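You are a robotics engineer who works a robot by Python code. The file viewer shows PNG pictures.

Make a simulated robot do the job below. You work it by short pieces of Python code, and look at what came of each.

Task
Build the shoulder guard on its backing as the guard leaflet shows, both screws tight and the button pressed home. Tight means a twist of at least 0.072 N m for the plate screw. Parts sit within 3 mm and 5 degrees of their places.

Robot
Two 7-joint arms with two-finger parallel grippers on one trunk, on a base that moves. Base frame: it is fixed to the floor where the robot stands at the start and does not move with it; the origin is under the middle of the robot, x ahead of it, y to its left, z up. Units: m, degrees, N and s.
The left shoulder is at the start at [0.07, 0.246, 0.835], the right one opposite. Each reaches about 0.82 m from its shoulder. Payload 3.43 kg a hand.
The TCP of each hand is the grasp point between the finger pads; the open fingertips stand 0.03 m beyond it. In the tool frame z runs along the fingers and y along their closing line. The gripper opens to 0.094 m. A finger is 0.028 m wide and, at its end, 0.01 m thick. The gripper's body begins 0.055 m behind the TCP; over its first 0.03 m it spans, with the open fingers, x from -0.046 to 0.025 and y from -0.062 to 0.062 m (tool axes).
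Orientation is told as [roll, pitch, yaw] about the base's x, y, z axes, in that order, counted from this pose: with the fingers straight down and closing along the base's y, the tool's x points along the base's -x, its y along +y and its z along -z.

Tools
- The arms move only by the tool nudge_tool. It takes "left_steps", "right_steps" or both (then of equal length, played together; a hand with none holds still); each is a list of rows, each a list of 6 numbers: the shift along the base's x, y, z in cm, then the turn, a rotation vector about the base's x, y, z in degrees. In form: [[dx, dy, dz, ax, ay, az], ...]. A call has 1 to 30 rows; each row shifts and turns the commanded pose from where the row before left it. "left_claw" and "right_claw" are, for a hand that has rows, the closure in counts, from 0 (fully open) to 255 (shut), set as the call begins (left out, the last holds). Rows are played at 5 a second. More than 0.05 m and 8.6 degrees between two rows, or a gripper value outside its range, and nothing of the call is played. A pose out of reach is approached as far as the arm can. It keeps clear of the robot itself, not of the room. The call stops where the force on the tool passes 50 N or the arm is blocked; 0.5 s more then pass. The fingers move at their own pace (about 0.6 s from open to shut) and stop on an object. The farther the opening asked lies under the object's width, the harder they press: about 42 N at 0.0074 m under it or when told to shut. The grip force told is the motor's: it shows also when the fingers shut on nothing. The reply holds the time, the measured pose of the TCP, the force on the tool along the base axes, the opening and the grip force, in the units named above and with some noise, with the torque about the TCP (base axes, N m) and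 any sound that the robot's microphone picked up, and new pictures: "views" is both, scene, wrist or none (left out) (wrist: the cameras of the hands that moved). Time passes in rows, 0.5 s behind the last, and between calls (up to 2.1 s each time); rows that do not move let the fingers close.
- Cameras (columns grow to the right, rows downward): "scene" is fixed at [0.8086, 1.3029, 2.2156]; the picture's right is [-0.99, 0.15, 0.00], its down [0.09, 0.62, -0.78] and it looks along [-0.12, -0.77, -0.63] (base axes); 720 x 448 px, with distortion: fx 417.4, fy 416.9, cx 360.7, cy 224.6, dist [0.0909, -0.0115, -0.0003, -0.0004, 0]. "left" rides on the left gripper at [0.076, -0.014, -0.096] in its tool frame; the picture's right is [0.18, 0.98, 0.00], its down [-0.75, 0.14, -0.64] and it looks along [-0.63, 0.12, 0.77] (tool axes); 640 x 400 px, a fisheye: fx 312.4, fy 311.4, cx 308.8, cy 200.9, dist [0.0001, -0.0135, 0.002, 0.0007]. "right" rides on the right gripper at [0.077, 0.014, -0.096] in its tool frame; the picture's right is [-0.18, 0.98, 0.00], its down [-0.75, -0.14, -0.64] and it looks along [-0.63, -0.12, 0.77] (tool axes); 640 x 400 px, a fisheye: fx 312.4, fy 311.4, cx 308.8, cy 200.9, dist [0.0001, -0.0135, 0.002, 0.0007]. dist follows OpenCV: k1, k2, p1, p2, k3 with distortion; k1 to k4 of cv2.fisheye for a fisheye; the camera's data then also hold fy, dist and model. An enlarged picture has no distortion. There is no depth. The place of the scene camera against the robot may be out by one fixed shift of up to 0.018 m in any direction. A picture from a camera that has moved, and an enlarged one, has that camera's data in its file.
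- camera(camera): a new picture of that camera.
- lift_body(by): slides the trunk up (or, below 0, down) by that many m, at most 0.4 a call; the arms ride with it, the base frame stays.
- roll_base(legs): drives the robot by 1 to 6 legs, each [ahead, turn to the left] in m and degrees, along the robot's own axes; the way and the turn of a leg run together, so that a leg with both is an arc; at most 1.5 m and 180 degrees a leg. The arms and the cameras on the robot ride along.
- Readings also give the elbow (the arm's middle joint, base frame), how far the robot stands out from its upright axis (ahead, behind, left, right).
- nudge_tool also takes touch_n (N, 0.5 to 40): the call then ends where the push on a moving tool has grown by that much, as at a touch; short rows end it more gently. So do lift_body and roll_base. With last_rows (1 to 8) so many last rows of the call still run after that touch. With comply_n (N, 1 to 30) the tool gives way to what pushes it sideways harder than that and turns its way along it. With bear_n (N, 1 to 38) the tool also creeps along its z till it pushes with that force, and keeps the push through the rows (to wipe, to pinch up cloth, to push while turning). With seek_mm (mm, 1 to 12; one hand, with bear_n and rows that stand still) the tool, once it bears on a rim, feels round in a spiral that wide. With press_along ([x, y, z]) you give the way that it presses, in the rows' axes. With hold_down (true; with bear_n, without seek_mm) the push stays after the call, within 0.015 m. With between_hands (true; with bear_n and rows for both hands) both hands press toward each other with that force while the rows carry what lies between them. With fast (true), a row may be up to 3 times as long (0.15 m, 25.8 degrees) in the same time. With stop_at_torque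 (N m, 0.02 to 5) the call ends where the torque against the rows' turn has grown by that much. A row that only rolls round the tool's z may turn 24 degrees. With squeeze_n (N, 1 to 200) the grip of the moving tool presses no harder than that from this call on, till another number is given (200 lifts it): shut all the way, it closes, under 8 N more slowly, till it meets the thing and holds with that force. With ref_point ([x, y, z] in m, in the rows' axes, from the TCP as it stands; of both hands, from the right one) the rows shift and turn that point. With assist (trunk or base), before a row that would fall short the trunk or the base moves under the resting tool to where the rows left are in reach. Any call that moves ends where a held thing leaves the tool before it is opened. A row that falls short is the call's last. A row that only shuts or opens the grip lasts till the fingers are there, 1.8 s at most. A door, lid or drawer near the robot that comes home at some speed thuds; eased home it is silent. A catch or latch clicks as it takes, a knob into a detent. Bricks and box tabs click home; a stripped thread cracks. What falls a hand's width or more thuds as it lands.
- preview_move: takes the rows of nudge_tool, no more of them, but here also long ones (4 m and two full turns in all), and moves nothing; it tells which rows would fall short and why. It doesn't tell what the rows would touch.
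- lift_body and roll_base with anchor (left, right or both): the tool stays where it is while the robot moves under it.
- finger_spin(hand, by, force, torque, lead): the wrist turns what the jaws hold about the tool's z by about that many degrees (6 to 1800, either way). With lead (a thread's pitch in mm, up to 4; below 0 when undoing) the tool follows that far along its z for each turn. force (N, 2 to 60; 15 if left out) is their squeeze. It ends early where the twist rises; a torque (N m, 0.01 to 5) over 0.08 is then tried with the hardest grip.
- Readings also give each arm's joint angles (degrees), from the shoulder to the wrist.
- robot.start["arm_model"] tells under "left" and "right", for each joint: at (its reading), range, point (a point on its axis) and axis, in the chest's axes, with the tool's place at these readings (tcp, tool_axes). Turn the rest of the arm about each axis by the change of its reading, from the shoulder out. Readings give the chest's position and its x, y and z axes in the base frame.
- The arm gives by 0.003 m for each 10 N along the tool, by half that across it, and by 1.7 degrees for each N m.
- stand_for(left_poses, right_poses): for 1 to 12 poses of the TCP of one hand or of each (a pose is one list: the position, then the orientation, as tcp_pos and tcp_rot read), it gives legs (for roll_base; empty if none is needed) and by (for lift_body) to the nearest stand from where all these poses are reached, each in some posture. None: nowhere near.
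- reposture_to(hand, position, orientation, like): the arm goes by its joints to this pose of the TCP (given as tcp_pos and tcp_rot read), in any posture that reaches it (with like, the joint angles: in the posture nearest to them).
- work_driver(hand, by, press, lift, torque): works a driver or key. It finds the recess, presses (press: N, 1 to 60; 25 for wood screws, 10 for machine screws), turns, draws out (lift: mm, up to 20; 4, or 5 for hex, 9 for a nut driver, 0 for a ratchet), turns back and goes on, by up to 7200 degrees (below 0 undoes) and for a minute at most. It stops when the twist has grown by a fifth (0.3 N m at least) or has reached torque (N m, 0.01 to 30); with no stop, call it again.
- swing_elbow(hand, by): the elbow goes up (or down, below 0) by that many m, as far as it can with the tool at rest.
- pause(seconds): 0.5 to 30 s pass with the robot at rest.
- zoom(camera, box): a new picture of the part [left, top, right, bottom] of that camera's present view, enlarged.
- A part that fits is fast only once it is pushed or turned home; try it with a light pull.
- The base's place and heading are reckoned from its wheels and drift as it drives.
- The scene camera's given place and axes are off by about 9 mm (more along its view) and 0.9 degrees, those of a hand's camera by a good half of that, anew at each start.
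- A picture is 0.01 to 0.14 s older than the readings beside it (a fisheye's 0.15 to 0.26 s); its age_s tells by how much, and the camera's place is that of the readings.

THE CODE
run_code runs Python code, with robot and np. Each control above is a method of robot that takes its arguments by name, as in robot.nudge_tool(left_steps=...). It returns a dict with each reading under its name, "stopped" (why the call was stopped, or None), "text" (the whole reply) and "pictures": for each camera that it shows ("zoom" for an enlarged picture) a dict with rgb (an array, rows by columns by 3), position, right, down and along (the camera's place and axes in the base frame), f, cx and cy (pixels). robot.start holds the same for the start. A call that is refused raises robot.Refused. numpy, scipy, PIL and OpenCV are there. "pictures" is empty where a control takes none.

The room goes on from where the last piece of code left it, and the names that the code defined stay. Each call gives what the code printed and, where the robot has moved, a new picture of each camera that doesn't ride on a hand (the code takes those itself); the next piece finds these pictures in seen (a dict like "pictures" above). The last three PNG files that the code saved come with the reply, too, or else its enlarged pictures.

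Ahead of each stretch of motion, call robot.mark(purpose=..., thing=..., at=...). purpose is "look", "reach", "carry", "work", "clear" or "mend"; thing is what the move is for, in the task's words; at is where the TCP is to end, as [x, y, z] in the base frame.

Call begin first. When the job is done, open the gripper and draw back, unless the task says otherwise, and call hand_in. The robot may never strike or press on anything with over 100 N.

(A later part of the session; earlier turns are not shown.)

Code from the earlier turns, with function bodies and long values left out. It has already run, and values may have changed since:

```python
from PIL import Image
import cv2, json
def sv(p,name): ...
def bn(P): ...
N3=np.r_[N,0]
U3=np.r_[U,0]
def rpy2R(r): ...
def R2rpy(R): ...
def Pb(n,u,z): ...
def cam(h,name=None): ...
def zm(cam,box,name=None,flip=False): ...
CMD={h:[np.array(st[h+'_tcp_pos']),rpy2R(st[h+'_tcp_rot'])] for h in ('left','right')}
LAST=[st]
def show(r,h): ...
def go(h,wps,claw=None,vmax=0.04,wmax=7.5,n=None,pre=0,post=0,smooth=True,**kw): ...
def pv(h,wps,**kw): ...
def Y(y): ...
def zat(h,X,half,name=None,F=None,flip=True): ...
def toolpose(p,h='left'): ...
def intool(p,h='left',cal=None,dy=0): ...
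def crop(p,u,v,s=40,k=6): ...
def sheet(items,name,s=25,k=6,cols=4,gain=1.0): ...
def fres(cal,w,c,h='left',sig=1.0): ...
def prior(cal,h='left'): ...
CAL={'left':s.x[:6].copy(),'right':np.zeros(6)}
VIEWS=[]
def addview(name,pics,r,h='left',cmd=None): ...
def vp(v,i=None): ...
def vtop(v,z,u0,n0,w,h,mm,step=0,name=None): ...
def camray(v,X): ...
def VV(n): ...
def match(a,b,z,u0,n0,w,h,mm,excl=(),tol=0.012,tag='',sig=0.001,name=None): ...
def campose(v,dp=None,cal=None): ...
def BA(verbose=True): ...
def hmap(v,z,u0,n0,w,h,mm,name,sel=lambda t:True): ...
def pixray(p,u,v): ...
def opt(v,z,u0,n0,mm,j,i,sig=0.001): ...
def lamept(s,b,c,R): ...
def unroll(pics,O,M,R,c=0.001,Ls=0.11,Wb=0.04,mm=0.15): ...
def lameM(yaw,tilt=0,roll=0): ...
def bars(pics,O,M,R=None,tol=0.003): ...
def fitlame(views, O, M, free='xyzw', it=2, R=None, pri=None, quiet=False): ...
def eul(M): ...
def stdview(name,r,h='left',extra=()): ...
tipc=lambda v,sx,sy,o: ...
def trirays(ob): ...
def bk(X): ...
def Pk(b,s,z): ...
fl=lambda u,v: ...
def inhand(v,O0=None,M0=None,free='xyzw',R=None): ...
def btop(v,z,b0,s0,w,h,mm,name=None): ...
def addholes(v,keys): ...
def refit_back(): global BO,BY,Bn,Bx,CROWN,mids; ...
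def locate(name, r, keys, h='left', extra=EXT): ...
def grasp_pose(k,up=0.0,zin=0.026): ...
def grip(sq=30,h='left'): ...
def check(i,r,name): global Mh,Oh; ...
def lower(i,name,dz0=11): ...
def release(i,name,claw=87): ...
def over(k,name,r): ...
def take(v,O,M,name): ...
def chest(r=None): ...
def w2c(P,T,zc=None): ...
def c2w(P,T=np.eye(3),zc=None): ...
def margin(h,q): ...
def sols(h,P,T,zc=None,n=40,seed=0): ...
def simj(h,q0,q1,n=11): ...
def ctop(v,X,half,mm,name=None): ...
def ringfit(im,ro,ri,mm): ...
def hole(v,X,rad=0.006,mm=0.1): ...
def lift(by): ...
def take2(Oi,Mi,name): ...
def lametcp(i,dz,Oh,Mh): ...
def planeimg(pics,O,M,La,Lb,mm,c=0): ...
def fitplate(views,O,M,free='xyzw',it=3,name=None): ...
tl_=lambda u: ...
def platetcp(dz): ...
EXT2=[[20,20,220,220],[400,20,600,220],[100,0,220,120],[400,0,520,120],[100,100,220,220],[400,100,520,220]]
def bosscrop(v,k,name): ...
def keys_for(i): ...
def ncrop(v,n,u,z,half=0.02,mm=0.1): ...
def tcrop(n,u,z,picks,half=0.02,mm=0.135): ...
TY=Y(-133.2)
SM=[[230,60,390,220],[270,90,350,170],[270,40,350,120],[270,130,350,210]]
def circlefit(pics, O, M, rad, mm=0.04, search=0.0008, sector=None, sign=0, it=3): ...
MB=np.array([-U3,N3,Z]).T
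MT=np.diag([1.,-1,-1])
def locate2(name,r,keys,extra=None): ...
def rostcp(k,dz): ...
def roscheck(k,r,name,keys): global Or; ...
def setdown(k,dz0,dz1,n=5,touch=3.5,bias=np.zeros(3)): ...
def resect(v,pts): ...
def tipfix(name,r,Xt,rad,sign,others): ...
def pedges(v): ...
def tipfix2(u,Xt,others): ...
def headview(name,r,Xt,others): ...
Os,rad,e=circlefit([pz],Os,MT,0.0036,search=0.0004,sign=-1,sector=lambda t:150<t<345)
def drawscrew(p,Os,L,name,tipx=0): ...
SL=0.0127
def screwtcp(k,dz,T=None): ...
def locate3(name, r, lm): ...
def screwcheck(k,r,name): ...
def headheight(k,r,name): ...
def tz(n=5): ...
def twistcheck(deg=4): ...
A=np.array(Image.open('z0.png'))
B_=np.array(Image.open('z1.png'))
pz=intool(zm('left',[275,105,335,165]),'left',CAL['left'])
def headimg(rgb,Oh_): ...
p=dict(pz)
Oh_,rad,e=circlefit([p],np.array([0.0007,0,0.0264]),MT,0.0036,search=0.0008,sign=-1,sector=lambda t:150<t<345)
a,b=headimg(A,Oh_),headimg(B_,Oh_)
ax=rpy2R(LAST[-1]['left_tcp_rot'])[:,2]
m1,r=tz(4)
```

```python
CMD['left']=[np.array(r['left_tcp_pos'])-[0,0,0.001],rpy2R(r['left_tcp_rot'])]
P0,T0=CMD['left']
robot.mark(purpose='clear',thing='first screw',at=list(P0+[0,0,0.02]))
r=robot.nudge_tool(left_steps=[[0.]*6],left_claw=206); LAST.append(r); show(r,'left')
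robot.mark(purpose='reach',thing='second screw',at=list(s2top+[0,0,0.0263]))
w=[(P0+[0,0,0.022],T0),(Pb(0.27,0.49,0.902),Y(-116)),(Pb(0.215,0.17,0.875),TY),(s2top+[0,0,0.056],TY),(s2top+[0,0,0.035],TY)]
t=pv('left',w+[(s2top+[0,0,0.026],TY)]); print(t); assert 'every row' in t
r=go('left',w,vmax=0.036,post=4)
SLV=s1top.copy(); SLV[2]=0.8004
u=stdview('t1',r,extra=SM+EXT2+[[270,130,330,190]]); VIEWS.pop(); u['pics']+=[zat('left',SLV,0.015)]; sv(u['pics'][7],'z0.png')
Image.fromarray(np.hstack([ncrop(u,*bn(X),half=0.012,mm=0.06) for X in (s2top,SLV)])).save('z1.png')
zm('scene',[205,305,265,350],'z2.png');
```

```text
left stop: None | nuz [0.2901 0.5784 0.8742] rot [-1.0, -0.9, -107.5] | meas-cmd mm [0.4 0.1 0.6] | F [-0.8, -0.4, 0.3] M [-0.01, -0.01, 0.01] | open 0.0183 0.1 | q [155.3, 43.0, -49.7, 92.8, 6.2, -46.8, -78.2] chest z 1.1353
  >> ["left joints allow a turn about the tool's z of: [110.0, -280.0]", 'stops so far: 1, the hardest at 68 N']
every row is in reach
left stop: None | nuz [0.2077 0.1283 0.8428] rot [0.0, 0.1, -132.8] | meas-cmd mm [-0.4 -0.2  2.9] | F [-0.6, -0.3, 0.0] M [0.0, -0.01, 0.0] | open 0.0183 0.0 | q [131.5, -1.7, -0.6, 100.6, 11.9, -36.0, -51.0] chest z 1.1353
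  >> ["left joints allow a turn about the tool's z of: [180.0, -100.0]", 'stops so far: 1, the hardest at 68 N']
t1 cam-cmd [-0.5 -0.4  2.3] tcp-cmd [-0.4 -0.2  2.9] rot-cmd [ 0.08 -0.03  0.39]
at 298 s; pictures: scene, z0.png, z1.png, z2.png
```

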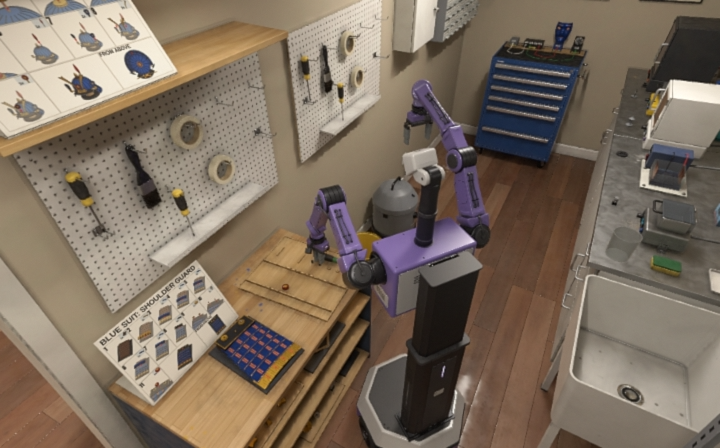

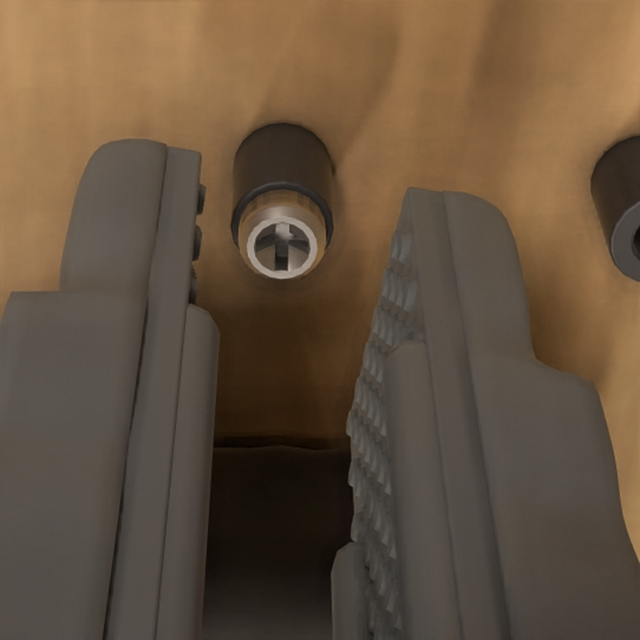

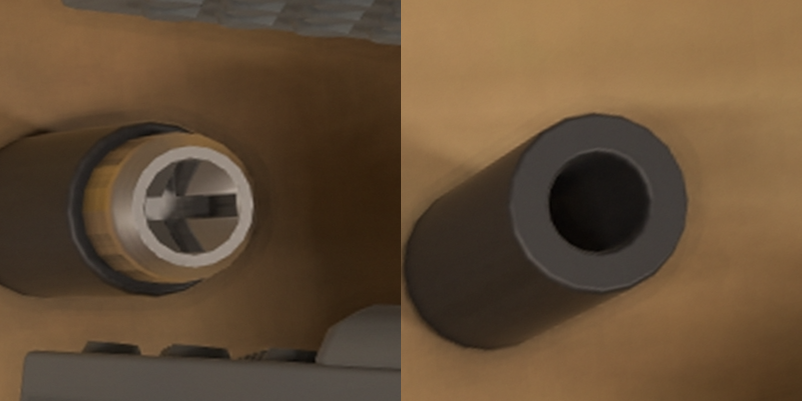

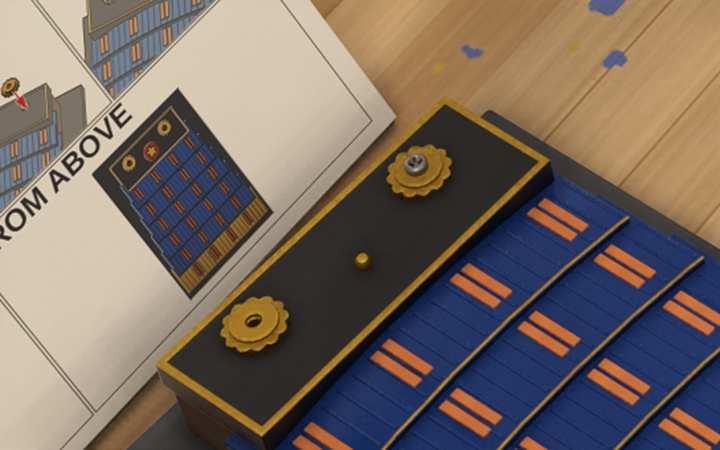

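```python
import inspect
print(bn(CMD['left'][0]), R2rpy(CMD['left'][1]))
```

```text
[0.2081 0.1285 0.8399] [   0.     0.  -133.2]
at 298 s; pictures: none, as the robot has not moved
```

```python
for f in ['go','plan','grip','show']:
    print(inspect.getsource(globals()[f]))
print(LAST[-1]['text'])
print(bn(u['P']),bn(u['Pm']), len(u['pics']))
print('Os',Os,'SL',SL, 'SLV',SLV, 's2top',bn(s2top))
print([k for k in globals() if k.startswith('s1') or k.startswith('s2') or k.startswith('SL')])
F=cam('left'); sv(F,'z0.png'); zm('left',[230,90,370,230],'z1.png',True)
```

```text
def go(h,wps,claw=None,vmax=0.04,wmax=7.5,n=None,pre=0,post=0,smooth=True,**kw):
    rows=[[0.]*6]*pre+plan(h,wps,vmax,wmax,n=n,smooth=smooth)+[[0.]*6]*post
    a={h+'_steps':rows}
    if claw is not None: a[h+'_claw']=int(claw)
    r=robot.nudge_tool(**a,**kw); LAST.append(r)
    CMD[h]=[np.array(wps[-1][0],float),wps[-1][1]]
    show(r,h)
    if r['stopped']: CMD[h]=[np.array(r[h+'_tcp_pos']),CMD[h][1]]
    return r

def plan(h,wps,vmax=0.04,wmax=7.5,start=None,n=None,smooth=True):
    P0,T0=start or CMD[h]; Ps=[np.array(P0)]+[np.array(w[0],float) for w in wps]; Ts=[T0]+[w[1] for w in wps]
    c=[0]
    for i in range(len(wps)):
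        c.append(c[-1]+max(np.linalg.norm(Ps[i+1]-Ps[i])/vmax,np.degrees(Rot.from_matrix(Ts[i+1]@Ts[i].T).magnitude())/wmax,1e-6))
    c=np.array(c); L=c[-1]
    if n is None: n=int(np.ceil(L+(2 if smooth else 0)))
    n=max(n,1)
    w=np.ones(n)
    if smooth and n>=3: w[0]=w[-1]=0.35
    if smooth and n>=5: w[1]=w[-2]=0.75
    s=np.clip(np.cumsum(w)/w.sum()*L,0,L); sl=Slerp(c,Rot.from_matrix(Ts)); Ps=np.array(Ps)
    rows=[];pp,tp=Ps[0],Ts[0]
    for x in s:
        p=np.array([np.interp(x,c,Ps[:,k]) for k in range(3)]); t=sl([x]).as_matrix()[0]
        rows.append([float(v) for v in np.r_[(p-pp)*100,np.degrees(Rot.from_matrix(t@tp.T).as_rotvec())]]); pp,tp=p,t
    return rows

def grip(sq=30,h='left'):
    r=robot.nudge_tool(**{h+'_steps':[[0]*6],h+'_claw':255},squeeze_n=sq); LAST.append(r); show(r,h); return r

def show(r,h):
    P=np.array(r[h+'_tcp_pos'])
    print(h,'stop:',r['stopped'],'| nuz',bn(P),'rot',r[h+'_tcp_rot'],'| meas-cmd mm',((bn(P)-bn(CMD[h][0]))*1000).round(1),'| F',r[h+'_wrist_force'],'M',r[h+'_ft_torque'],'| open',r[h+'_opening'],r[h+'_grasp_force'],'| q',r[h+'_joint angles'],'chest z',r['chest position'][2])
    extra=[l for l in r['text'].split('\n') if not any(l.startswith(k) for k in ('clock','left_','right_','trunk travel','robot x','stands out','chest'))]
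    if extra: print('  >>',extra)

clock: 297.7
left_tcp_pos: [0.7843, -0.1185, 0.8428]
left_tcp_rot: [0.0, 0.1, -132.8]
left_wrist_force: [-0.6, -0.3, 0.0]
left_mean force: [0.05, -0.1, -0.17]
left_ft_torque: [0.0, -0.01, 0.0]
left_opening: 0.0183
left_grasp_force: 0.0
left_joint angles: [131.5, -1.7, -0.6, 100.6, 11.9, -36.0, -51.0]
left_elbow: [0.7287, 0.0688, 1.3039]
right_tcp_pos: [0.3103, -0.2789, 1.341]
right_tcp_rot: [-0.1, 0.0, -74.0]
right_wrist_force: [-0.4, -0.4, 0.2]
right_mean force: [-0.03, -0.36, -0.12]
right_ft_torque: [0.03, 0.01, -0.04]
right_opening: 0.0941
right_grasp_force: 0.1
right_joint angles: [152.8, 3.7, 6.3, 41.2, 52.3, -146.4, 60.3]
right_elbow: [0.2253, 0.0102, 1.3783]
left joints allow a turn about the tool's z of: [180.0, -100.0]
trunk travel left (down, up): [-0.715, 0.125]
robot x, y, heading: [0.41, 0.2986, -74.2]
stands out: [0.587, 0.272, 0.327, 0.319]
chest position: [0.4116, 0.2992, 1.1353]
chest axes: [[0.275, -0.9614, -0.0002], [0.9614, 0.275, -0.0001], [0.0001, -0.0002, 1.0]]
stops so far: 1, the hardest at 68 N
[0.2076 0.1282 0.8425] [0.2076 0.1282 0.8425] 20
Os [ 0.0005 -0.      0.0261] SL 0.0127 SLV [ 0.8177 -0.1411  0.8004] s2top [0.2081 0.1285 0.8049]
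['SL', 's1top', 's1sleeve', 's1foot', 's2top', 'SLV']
at 298 s; pictures: z0.png, z1.png
```

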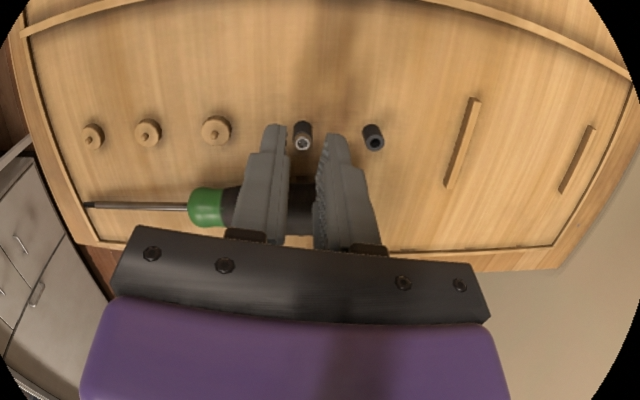

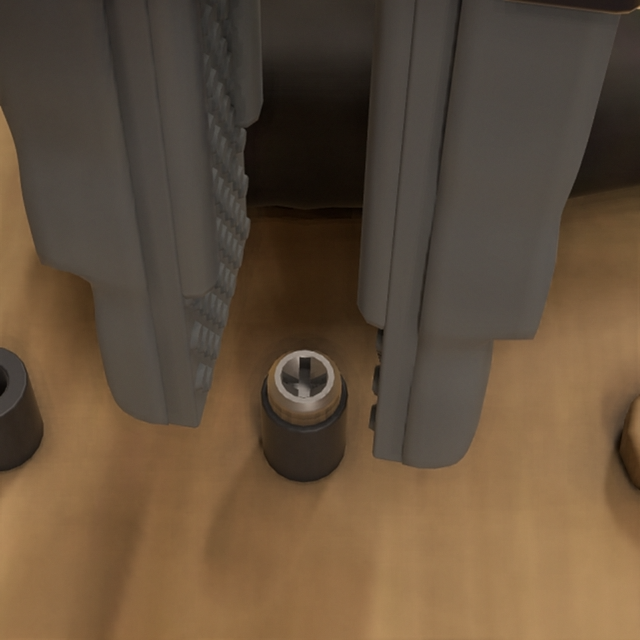

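```python
print(bn(u['cmd'][0]))
im=ncrop(u,*bn(s2top),half=0.008,mm=0.08); x,y,c=ringfit(im,3.62,2.9,0.08); print(x,y,c)
u['P']=u['Pm'].copy(); u['T']=u['Tm'].copy()
X2=s2top+N3*(100-y)*0.00008+U3*(100-x)*0.00008
print((bn(X2)-bn(s2top))*1000)
for X,rad,sg in [(s2top,0.0036,-1),(SLV,0.0053,0),(SLV,0.003,0)]:
    Y_,rr,e=circlefit(vp(u),X,MB,rad,search=0.0008,sign=sg); print((bn(Y_)-bn(X))*1000,rr*1000,e)
print('head in tool (ray at z of s2top)',u['T'].T@(X2-u['P'])*1000)
a=ctop(u,s2top,10,0.04); b=ctop(u,SLV,10,0.04); Image.fromarray(np.hstack([a,b])).save('z0.png')
```

```text
[0.2081 0.1285 0.8399]
94 105 0.53184855
[-0.4   0.48  0.  ]
[-0.3637  0.4726  0.    ] 3.623236780444757 0.017261933024009368
[-0.1205  0.1621  0.    ] 5.317417269179239 0.025538320166446173
[-0.1173  0.124   0.    ] 3.041086720455371 0.03518459032332663
head in tool (ray at z of s2top) [ 0.7033 -0.0014 37.6017]
at 298 s; pictures: z0.png
```

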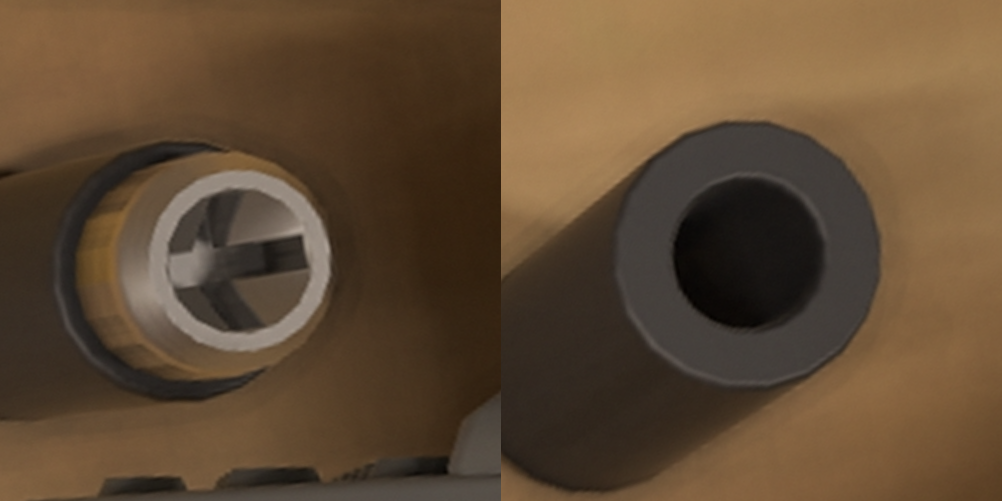

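```python
CMD['left']=[u['Pm'].copy(),TY]
Pt=u['Pm']+u['T']@np.array([0.0003,0,0])+[0,0,-0.0106]
robot.mark(purpose='reach',thing='second screw',at=[float(x) for x in Pt])
r=go('left',[(Pt,TY)],vmax=0.003,post=4,touch_n=5)
def headview2(name,r):
    u=stdview(name,r,extra=SM+[[270,130,330,190]]); VIEWS.pop(); u['pics']+=[zat('left',SLV,0.015)]
    for X,rad,sg in [(s2top,0.0036,-1),(SLV,0.0053,0),(SLV,0.003,0)]:
        Y_,rr,e=circlefit(vp(u),X,MB,rad,search=0.001,sign=sg); print((bn(Y_)-bn(X))*1000,rr*1000,e)
        if sg==-1: X2=Y_
    print('head in tool',u['T'].T@(X2-u['P'])*1000); sv(u['pics'][11],'z0.png')
    a=ctop(u,s2top,10,0.04); b=ctop(u,SLV,10,0.04); Image.fromarray(np.hstack([a,b])).save('z1.png')
    return u,X2
u2,X2=headview2('t2',r)
```

```text
left stop: None | nuz [0.207  0.1289 0.8313] rot [0.0, 0.1, -132.8] | meas-cmd mm [-0.6  0.3 -0.6] | F [0.3, -1.1, 0.0] M [0.0, 0.0, 0.03] | open 0.0183 0.1 | q [129.8, -1.5, -0.6, 100.2, 11.4, -34.5, -51.5] chest z 1.1353
  >> ["left joints allow a turn about the tool's z of: [180.0, -110.0]", 'stops so far: 1, the hardest at 68 N']
t2 cam-cmd [-1.   0.2 -0.7] tcp-cmd [-0.6  0.3 -0.6] rot-cmd [ 0.08 -0.1   0.36]
[-0.6979 -0.6376  0.    ] 3.6224411931526608 0.018647204252342797
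[-0.4323 -1.0014  0.    ] 5.308643734240765 0.035124993934920135
[-0.436  -1.0235  0.    ] 3.0435565855080204 0.040482507354550404
head in tool [-0.9009  0.5887 26.3474]
at 300 s; pictures: scene, z0.png, z1.png
```

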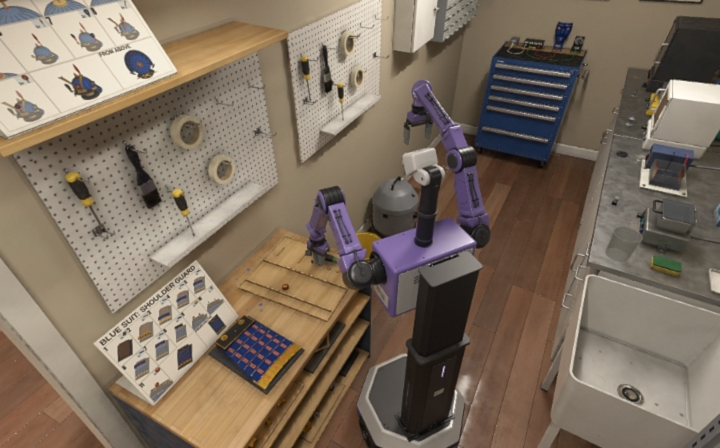

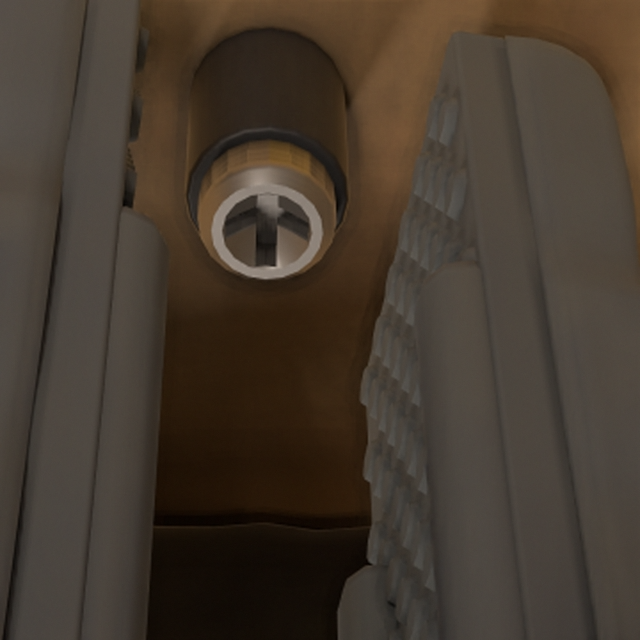

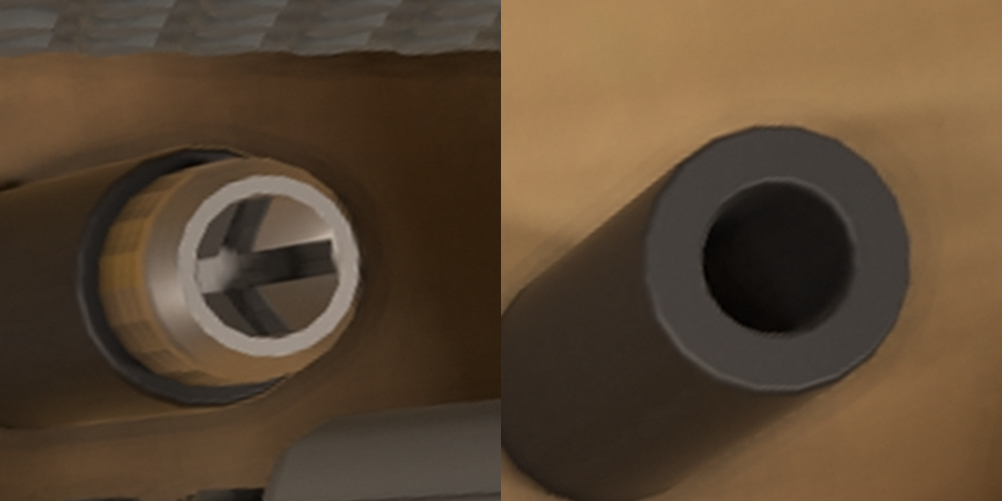

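```python
CMD['left']=[u2['Pm'].copy(),TY]
Pt=u2['Pm']+u2['T']@np.array([-0.0009,0.0005,0])
r=go('left',[(Pt,TY)],n=2,smooth=False,post=4)
u3,X2=headview2('t3',r)
```

```text
left stop: None | nuz [0.2076 0.1278 0.8301] rot [0.0, 0.1, -132.7] | meas-cmd mm [ 0.3 -0.  -1.1] | F [-0.7, -0.2, 0.0] M [0.0, 0.02, -0.01] | open 0.0183 0.0 | q [129.4, -1.6, -0.6, 99.6, 11.5, -34.7, -51.3] chest z 1.1353
  >> ["left joints allow a turn about the tool's z of: [180.0, -110.0]", 'stops so far: 1, the hardest at 68 N']
t3 cam-cmd [ 0.9  1.5 -2. ] tcp-cmd [ 0.3 -0.  -1.1] rot-cmd [ 0.12 -0.1   0.46]
[ 0.2643 -0.2177  0.    ] 3.638273877663091 0.24171892012370738
[-0.4505  0.4502  0.    ] 5.520587919933426 0.18912102493819216
[ 0.2554 -0.3583  0.    ] 3.240817005020871 0.2542375369363056
head in tool [-0.2998  0.4622 24.7618]
at 302 s; pictures: scene, z0.png, z1.png
```

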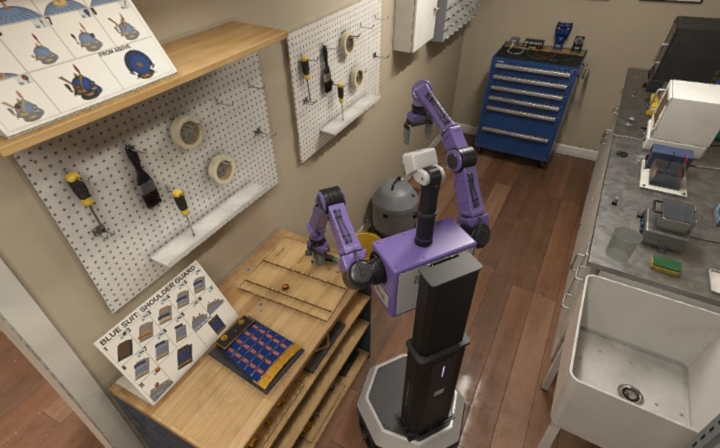

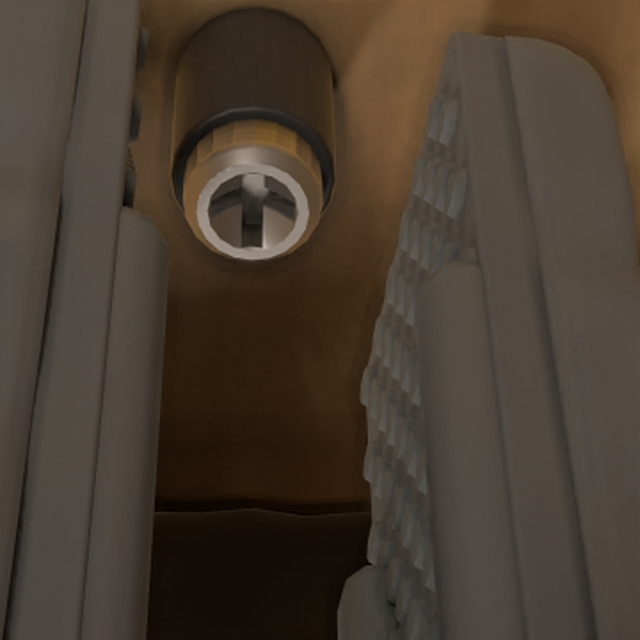

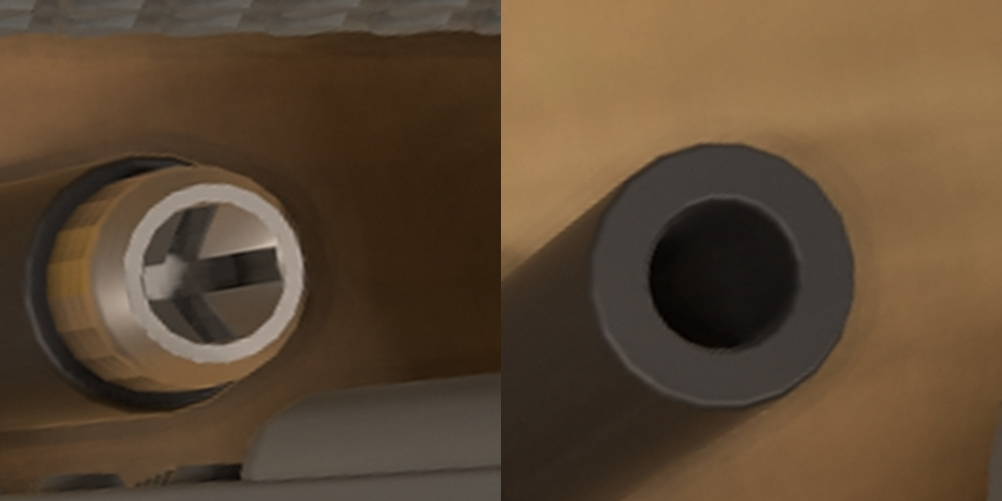

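```python
def headpose(u):
    u['P']=u['Pm'].copy(); u['T']=u['Tm'].copy()
    im=ncrop(u,*bn(s2top),half=0.008,mm=0.08); x,y,c=ringfit(im,3.62,2.9,0.08); d=N3*(100-y)*0.00008+U3*(100-x)*0.00008
    H,rh,e1=circlefit(vp(u),s2top+d,MB,0.0036,search=0.0005,sign=-1)
    S,rs,e2=circlefit(vp(u),SLV+d+(-0.0002*U3+0.0002*N3),MB,0.0053,search=0.0006)
    o=campose(u)[0]
    print('H off',((bn(H)-bn(s2top))*1000).round(2),'r',round(rh*1000,3),round(rs*1000,3),'e',round(e1,3),round(e2,3),'dist',(np.linalg.norm((H-S)[:2])*1000).round(3),'camz-headz',((o-H)[2]*1000).round(2),'in tool',(u['T'].T@(H-u['P'])*1000).round(2))
    return H,S
for w in (u,u2,u3): headpose(w)
```

```text
H off [-0.37  0.48  0.  ] r 3.62 5.32 e 0.01 0.037 dist 40.195 camz-headz 144.47 in tool [ 0.7   0.03 37.6 ]
H off [-0.7  -0.64  0.  ] r 3.625 5.31 e 0.01 0.046 dist 40.209 camz-headz 133.28 in tool [-0.9   0.59 26.35]
H off [-0.75  1.56  0.  ] r 3.586 5.264 e 0.014 0.039 dist 39.845 camz-headz 131.73 in tool [ 1.37 -0.73 24.77]
at 302 s; pictures: none, as the robot has not moved
```

```python
r=grip(25)
sv(zm('left',[270,110,330,170]),'z0.png')
```

```text
left stop: None | nuz [0.2073 0.1278 0.8303] rot [0.0, 0.2, -133.2] | meas-cmd mm [-0.  -0.1 -0.9] | F [-0.4, 0.3, -0.4] M [-0.01, 0.02, -0.03] | open 0.0107 21.8 | q [129.5, -1.5, -0.5, 99.6, 11.3, -34.8, -51.5] chest z 1.1353
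  >> ["left joints allow a turn about the tool's z of: [180.0, -110.0]", 'stops so far: 1, the hardest at 68 N']
at 303 s; pictures: scene, z0.png
```

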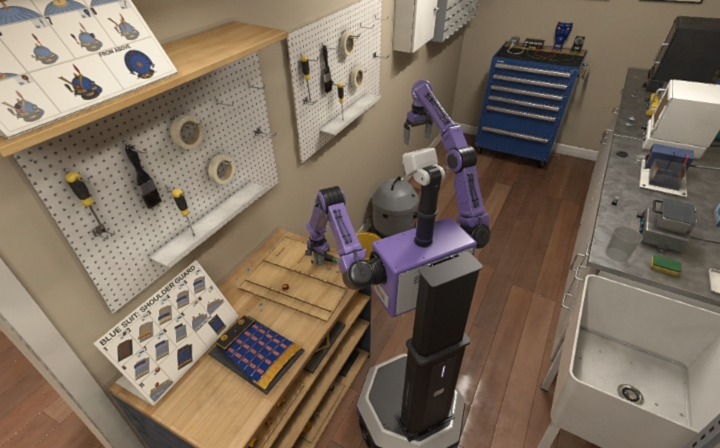

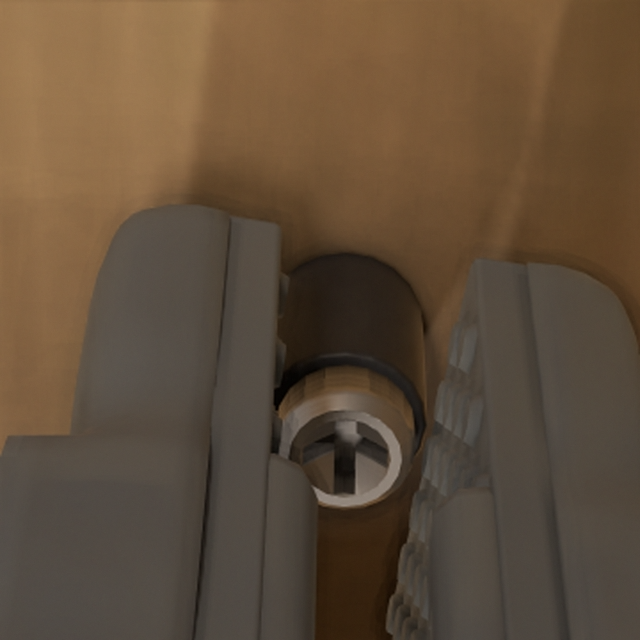

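```python
CMD['left']=[Pb(0.2074,0.1278,0.8302),TY]
Pt=CMD['left'][0]+[0,0,0.0011]
robot.mark(purpose='mend',thing='second screw',at=[float(x) for x in Pt])
r=go('left',[(Pt,TY)],claw=212,pre=2,n=2,smooth=False,post=4)
def hv3(name,r):
    u=stdview(name,r,extra=SM+[[270,130,330,190]]); VIEWS.pop(); u['pics']+=[zat('left',SLV,0.015)]; sv(u['pics'][11],'z0.png')
    H,S=headpose(u); k=40.2/(np.linalg.norm((H-S)[:2])*1000); o=campose(u)[0]; Hc=o+(H-o)*k
    print('head in tool, depth from spacing',(u['T'].T@(Hc-u['P'])*1000).round(2)); return u
u4=hv3('t4',r)
```

```text
left stop: None | nuz [0.2078 0.1278 0.8323] rot [0.0, 0.2, -133.2] | meas-cmd mm [ 0.4 -0.   1. ] | F [-0.8, 0.3, 0.2] M [-0.02, 0.02, -0.02] | open 0.0156 0.1 | q [129.6, -1.5, -0.5, 99.6, 11.3, -34.9, -51.5] chest z 1.1353
  >> ["left joints allow a turn about the tool's z of: [180.0, -110.0]", 'stops so far: 1, the hardest at 68 N']
t4 cam-cmd [ 0.3 -0.9 -0.9] tcp-cmd [ 0.4 -0.   1. ] rot-cmd [ 0.17 -0.1   0.01]
H off [-0.27 -0.39  0.  ] r 3.624 5.322 e 0.012 0.037 dist 40.172 camz-headz 133.5 in tool [ 0.69  0.01 26.46]
head in tool, depth from spacing [ 0.63  0.02 26.56]
at 305 s; pictures: scene, z0.png
```

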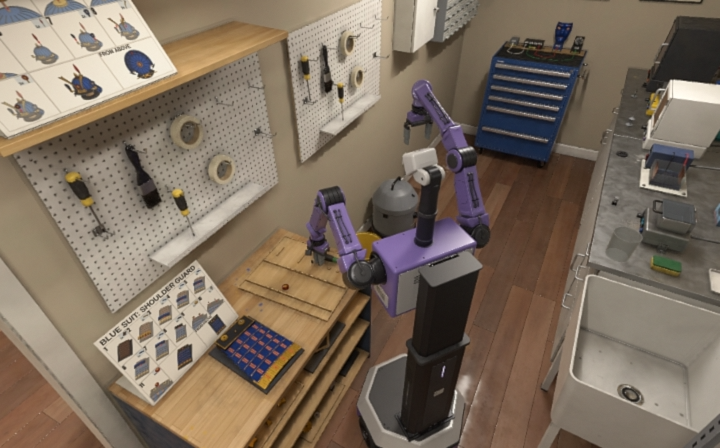

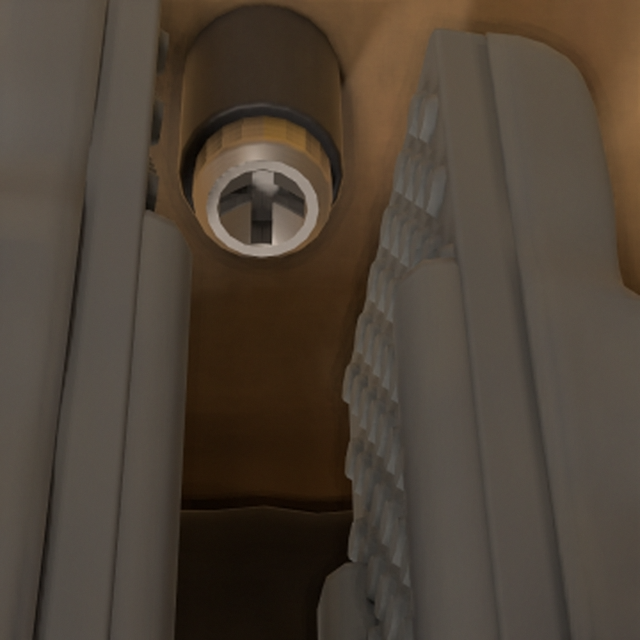

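```python
robot.mark(purpose='reach',thing='second screw',at=[float(x) for x in u4['Pm']])
r=grip(25)
sv(zm('left',[270,110,330,170]),'z0.png')
```

```text
left stop: None | nuz [0.2077 0.1277 0.8324] rot [-0.2, 0.2, -133.3] | meas-cmd mm [ 0.3 -0.1  1.1] | F [-1.6, 1.6, -0.1] M [0.04, 0.09, -0.05] | open 0.0106 22.5 | q [129.5, -1.3, -0.5, 99.5, 11.3, -35.2, -51.6] chest z 1.1345
  >> ["left joints allow a turn about the tool's z of: [180.0, -110.0]", 'stops so far: 1, the hardest at 68 N']
at 306 s; pictures: scene, z0.png
```

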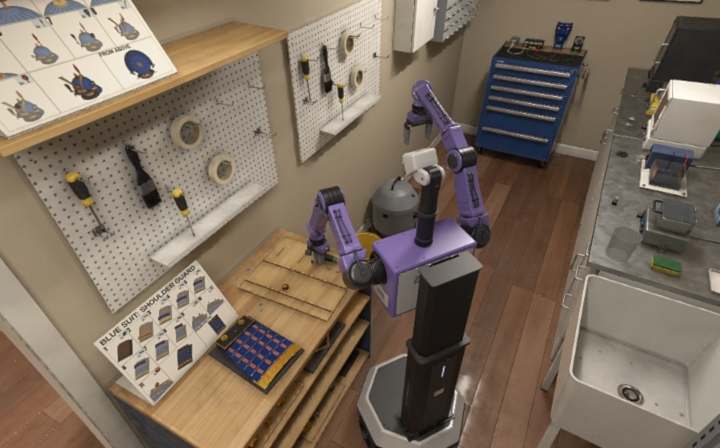

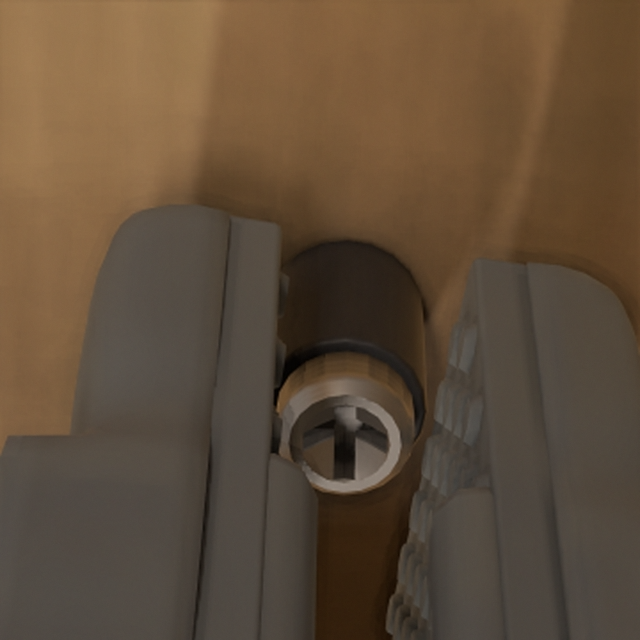

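```python
for i,x in enumerate(LAST[-40:]):
    try: print(len(LAST)-40+i,x['clock'],bn(np.array(x['left_tcp_pos'])),x['left_tcp_rot'],x['left_opening'],x['left_grasp_force'],x['left_wrist_force'],x['stopped'],x['chest position'][2])
    except Exception as e: print(i,e)
print(bn(s1top),bn(s1sleeve),bn(s1foot),bn(s2top),bn(SLV))
u5=hv3('t5',r)
```

```text
59 132.9 [0.2176 0.1543 0.8174] [-0.2, -0.1, -133.3] 0.0245 19.8 [-1.0, -0.1, 0.0] None 1.1338
60 136.6 [0.2893 0.5739 0.8784] [0.0, -0.1, -133.3] 0.0245 20.3 [0.4, 1.1, -0.4] None 1.1335
61 137.6 [0.2888 0.5791 0.8706] [0.0, -0.1, -133.3] 0.0245 20.7 [0.1, -0.7, 0.0] None 1.1335
62 139.0 [0.2887 0.5793 0.8702] [0.0, -0.1, -133.3] 0.0244 19.7 [0.2, -1.0, 0.9] stopped in row 4 (left hand): the force on the tool changed by as much as was asked; the commanded pose now lies on the row's line, as far along as the tool got 1.1334
63 140.0 [0.2901 0.5767 0.8715] [0.0, 0.0, -133.3] 0.0244 20.5 [-0.8, 1.8, 1.9] None 1.1335
64 142.0 [0.289  0.5766 0.8686] [0.1, 0.0, -133.3] 0.0244 19.5 [0.6, -2.0, 3.5] None 1.1336
65 142.8 [0.2876 0.5775 0.8684] [0.0, 0.0, -133.3] 0.0351 0.0 [0.2, -0.9, -0.2] stopped in row 1 (left hand): the force on the tool passed its limit at 68 N (the readings are from after the stop); the commanded pose is now the measured one 1.1334
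66 146.8 [0.1571 0.1267 0.841 ] [0.1, 0.0, -133.4] 0.0328 0.0 [1.2, 0.2, -0.1] None 1.134
67 148.3 [0.1581 0.1245 0.8221] [-0.1, 0.1, -132.8] 0.0328 0.0 [0.8, 0.1, 0.5] None 1.134
68 149.2 [0.158  0.1253 0.8251] [-0.1, 0.1, -132.7] 0.0328 0.0 [-0.1, 0.4, 0.2] None 1.134
69 150.2 [0.158  0.1255 0.8253] [-0.1, 0.2, -132.8] 0.0245 25.0 [-0.2, 0.5, 0.1] None 1.134
70 154.9 [0.2977 0.6628 0.8931] [-0.2, -0.2, -133.5] 0.0245 24.8 [0.2, 0.1, 0.1] None 1.1342
71 156.6 [0.2972 0.6613 0.8739] [-0.2, -0.2, -133.5] 0.0245 25.1 [-0.4, 0.1, 0.0] None 1.1342
72 157.7 [0.2977 0.6616 0.8739] [-0.2, -0.2, -133.5] 0.0245 24.9 [-0.4, -0.3, 0.7] None 1.1342
73 159.3 [0.299  0.6632 0.8703] [-0.2, -0.2, -133.5] 0.0245 24.8 [0.8, 0.4, 1.2] None 1.1342
74 160.4 [0.2985 0.663  0.8703] [-0.1, -0.2, -133.5] 0.0245 24.4 [1.2, -1.0, 2.9] None 1.1342
75 161.1 [0.298  0.6615 0.8704] [-0.2, -0.2, -133.5] 0.0245 24.8 [0.1, -0.2, 0.7] None 1.1341
76 161.9 [0.2989 0.6626 0.8711] [-0.2, -0.2, -133.5] 0.0294 0.2 [-0.2, 1.0, 0.9] None 1.1342
77 163.7 [0.2838 0.5803 0.9047] [-0.1, 0.5, -133.0] 0.0294 0.1 [-0.9, 0.6, -0.2] None 1.1342
78 167.5 [0.2465 0.1333 0.8409] [-0.1, 0.4, -133.0] 0.0181 0.1 [0.4, 0.3, 0.1] None 1.1342
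79 169.0 [0.2473 0.1315 0.8331] [0.2, 0.0, -133.0] 0.0181 0.0 [0.7, 0.3, -0.5] None 1.1342
80 170.1 [0.2466 0.1301 0.8311] [0.2, 0.0, -133.0] 0.0181 0.0 [-0.7, 0.1, -0.3] None 1.1342
81 170.9 [0.2478 0.1295 0.8329] [0.2, 0.0, -133.0] 0.0076 32.4 [1.0, 0.2, 0.1] None 1.1342
82 172.7 [0.2479 0.1301 0.8577] [0.1, 0.0, -133.0] 0.0076 32.6 [-0.5, -0.7, 0.0] None 1.1342
83 176.7 [0.2878 0.5786 0.8959] [0.1, 0.1, -133.4] 0.0076 32.7 [0.2, -0.2, 0.8] None 1.1341
84 178.4 [0.2898 0.575  0.886 ] [0.2, 0.1, -133.4] 0.0076 32.7 [0.2, -0.3, 0.3] None 1.1341
85 179.5 [0.2902 0.5772 0.8857] [0.2, 0.1, -133.4] 0.0076 31.8 [-0.3, -1.1, 0.2] None 1.1341
86 182.1 [0.2896 0.5768 0.8775] [0.2, 0.1, -133.4] 0.0074 31.7 [0.8, 0.7, 1.0] stopped in row 10 (left hand): the force on the tool changed by as much as was asked; the commanded pose now lies on the row's line, as far along as the tool got 1.1341
87 224.7 [0.2896 0.5777 0.8755] [-0.6, -0.9, -133.4] 0.0149 0.1 [0.1, -0.3, 0.4] None 1.1354
88 282.3 [0.2899 0.5783 0.8744] [-1.2, -0.8, -102.3] 0.0153 0.1 [-0.1, 0.3, -0.6] the twist at the wrist rose to the torque asked for 1.1354
89 283.1 [0.2898 0.5782 0.8745] [-1.1, -0.8, -102.0] 0.0072 42.4 [-1.3, 0.1, -0.3] None 1.1354
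90 287.0 [0.2898 0.5782 0.8746] [-1.1, -0.7, -105.9] 0.007 42.5 [-1.7, -0.3, 0.1] None 1.1353
91 291.0 [0.2897 0.5783 0.8746] [-1.0, -1.0, -107.8] 0.007 42.2 [-0.9, 0.6, -0.3] stopped in row 3 (left hand): the torque grew by the amount asked; the commanded pose is now the measured one 1.1354
92 293.6 [0.2901 0.5784 0.8742] [-1.0, -0.9, -107.5] 0.0183 0.1 [-0.8, -0.4, 0.3] None 1.1353
93 297.7 [0.2077 0.1283 0.8428] [0.0, 0.1, -132.8] 0.0183 0.0 [-0.6, -0.3, 0.0] None 1.1353
94 299.9 [0.207  0.1289 0.8313] [0.0, 0.1, -132.8] 0.0183 0.1 [0.3, -1.1, 0.0] None 1.1353
95 302.0 [0.2076 0.1278 0.8301] [0.0, 0.1, -132.7] 0.0183 0.0 [-0.7, -0.2, 0.0] None 1.1353
96 302.9 [0.2073 0.1278 0.8303] [0.0, 0.2, -133.2] 0.0107 21.8 [-0.4, 0.3, -0.4] None 1.1353
97 304.9 [0.2078 0.1278 0.8323] [0.0, 0.2, -133.2] 0.0156 0.1 [-0.8, 0.3, 0.2] None 1.1353
98 305.7 [0.2077 0.1277 0.8324] [-0.2, 0.2, -133.3] 0.0106 22.5 [-1.6, 1.6, -0.1] None 1.1345
[0.248  0.1304 0.8049] [0.2479 0.1305 0.8004] [0.2479 0.1305 0.7872] [0.2081 0.1285 0.8049] [0.248  0.1304 0.8004]
t5 cam-cmd [ 0.2 -0.4 -1.1] tcp-cmd [ 0.3 -0.1  1.1] rot-cmd [ 0.27  0.07 -0.11]
H off [-0.41 -0.06  0.  ] r 3.735 5.31 e 0.046 0.037 dist 40.304 camz-headz 133.42 in tool [ 0.84  0.01 26.41]
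head in tool, depth from spacing [ 1.05 -0.02 26.07]
at 306 s; pictures: z0.png
```

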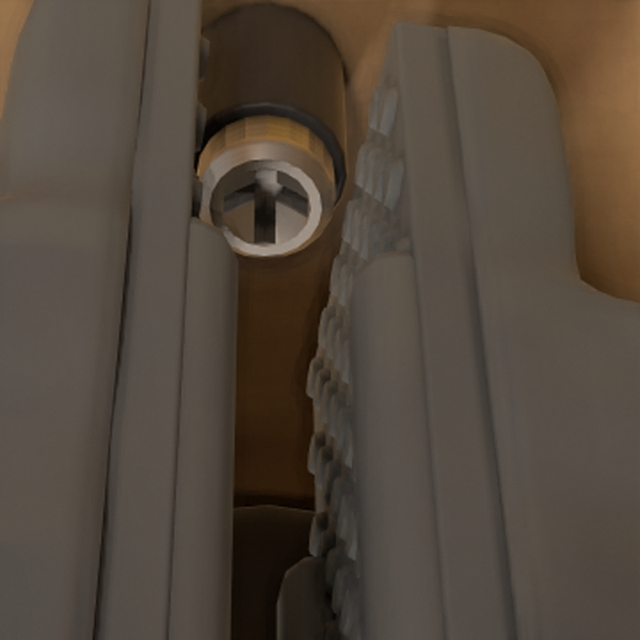

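```python
pics=tl_(u5)
M=np.array([[1,0,0],[0,0,-1],[0,1,0.]]).T  # a=x, b=-z
M=np.c_[[1,0,0],[0,0,-1],[0,1,0.]]
ims=[]
for yy in (0.0053,0.0063):
    im,a,b=planeimg(pics,np.array([0,yy,0.024]),M,0.016,0.012,0.04)
    im=np.clip(im.astype(float)*1.8,0,255).astype(np.uint8).copy()
    for z in (20,25,30,35):
        j=int((b[0]+ (z/1000-0.024))/0.00004); cv2.line(im,(0,j),(30,j),(0,255,0),1); cv2.line(im,(im.shape[1]-30,j),(im.shape[1],j),(0,255,0),1); cv2.putText(im,str(z),(35,j+4),0,0.5,(0,255,0),1)
    ims.append(im)
Image.fromarray(np.vstack(ims)).save('z0.png')
print(LAST[81]['text'])
print(LAST[-1]['text'])
```

```text
clock: 170.9
left_tcp_pos: [0.817, -0.1417, 0.8329]
left_tcp_rot: [0.2, 0.0, -133.0]
left_wrist_force: [1.0, 0.2, 0.1]
left_mean force: [0.24, 0.09, 0.32]
left_ft_torque: [0.02, 0.01, 0.02]
left_opening: 0.0076
left_grasp_force: 32.4
left_joint angles: [125.2, -8.3, -10.6, 91.9, 33.9, -41.9, -66.5]
left_elbow: [0.7026, 0.0487, 1.2778]
right_tcp_pos: [0.3089, -0.2797, 1.3401]
right_tcp_rot: [-0.1, 0.0, -74.0]
right_wrist_force: [0.0, 0.3, -0.6]
right_mean force: [0.31, 0.08, -0.32]
right_ft_torque: [-0.03, 0.01, 0.0]
right_opening: 0.0941
right_grasp_force: 0.1
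right_joint angles: [152.7, 3.6, 6.3, 40.9, 52.6, -146.7, 60.6]
right_elbow: [0.2215, 0.0097, 1.3774]
left joints allow a turn about the tool's z of: [170.0, -90.0]
trunk travel left (down, up): [-0.714, 0.126]
robot x, y, heading: [0.41, 0.2985, -74.2]
stands out: [0.589, 0.272, 0.353, 0.319]
chest position: [0.4121, 0.2983, 1.1342]
chest axes: [[0.275, -0.9614, -0.0002], [0.9614, 0.275, 0.0], [0.0, -0.0002, 1.0]]
stops so far: 1, the hardest at 68 N
clock: 305.7
left_tcp_pos: [0.7839, -0.119, 0.8324]
left_tcp_rot: [-0.2, 0.2, -133.3]
left_wrist_force: [-1.6, 1.6, -0.1]
left_mean force: [-0.76, 0.25, -0.06]
left_ft_torque: [0.04, 0.09, -0.05]
left_opening: 0.0106
left_grasp_force: 22.5
left_joint angles: [129.5, -1.3, -0.5, 99.5, 11.3, -35.2, -51.6]
left_elbow: [0.731, 0.0638, 1.2956]
right_tcp_pos: [0.3093, -0.2792, 1.341]
right_tcp_rot: [-0.1, 0.0, -74.0]
right_wrist_force: [-0.6, -0.1, 0.7]
right_mean force: [0.31, -0.11, 0.16]
right_ft_torque: [0.01, 0.01, 0.03]
right_opening: 0.0941
right_grasp_force: 0.0
right_joint angles: [152.8, 3.6, 6.3, 41.2, 52.3, -146.4, 60.3]
right_elbow: [0.2253, 0.0102, 1.3783]
left joints allow a turn about the tool's z of: [180.0, -110.0]
trunk travel left (down, up): [-0.715, 0.125]
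robot x, y, heading: [0.41, 0.2986, -74.2]
stands out: [0.586, 0.272, 0.327, 0.32]
chest position: [0.4106, 0.2987, 1.1345]
chest axes: [[0.2749, -0.9615, 0.0], [0.9615, 0.2749, 0.0004], [-0.0004, -0.0001, 1.0]]
stops so far: 1, the hardest at 68 N
at 306 s; pictures: z0.png
```

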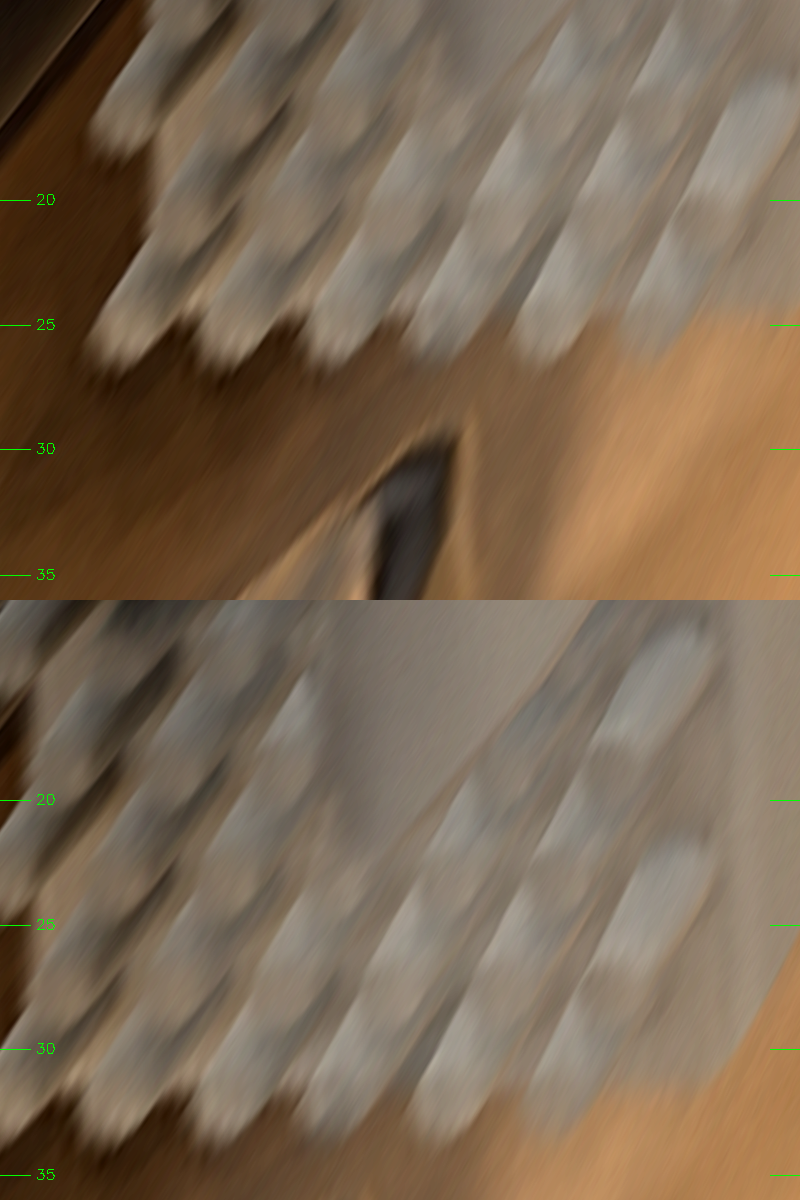

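```python
Pt=CMD['left'][0]+[0,0,0.0012]
robot.mark(purpose='mend',thing='second screw',at=[float(x) for x in Pt])
r=go('left',[(Pt,TY)],claw=214,pre=2,n=2,smooth=False,post=4)
u6=hv3('t6',r)
```

```text
left stop: None | nuz [0.2083 0.1263 0.8322] rot [-0.2, 0.2, -133.3] | meas-cmd mm [ 0.9 -1.5 -0.3] | F [1.0, -1.0, -0.2] M [-0.02, 0.0, 0.03] | open 0.0145 0.1 | q [129.6, -1.3, -0.5, 99.4, 11.3, -35.4, -51.5] chest z 1.1345
  >> ["left joints allow a turn about the tool's z of: [180.0, -110.0]", 'stops so far: 1, the hardest at 68 N']
t6 cam-cmd [ 0.8 -0.8 -1.3] tcp-cmd [ 0.9 -1.5 -0.3] rot-cmd [ 0.26  0.06 -0.12]
H off [-0.35 -0.78  0.  ] r 3.6 5.304 e 0.023 0.036 dist 40.049 camz-headz 133.82 in tool [ 0.94 -0.54 26.81]
head in tool, depth from spacing [ 0.63 -0.49 27.32]
at 308 s; pictures: scene, z0.png
```

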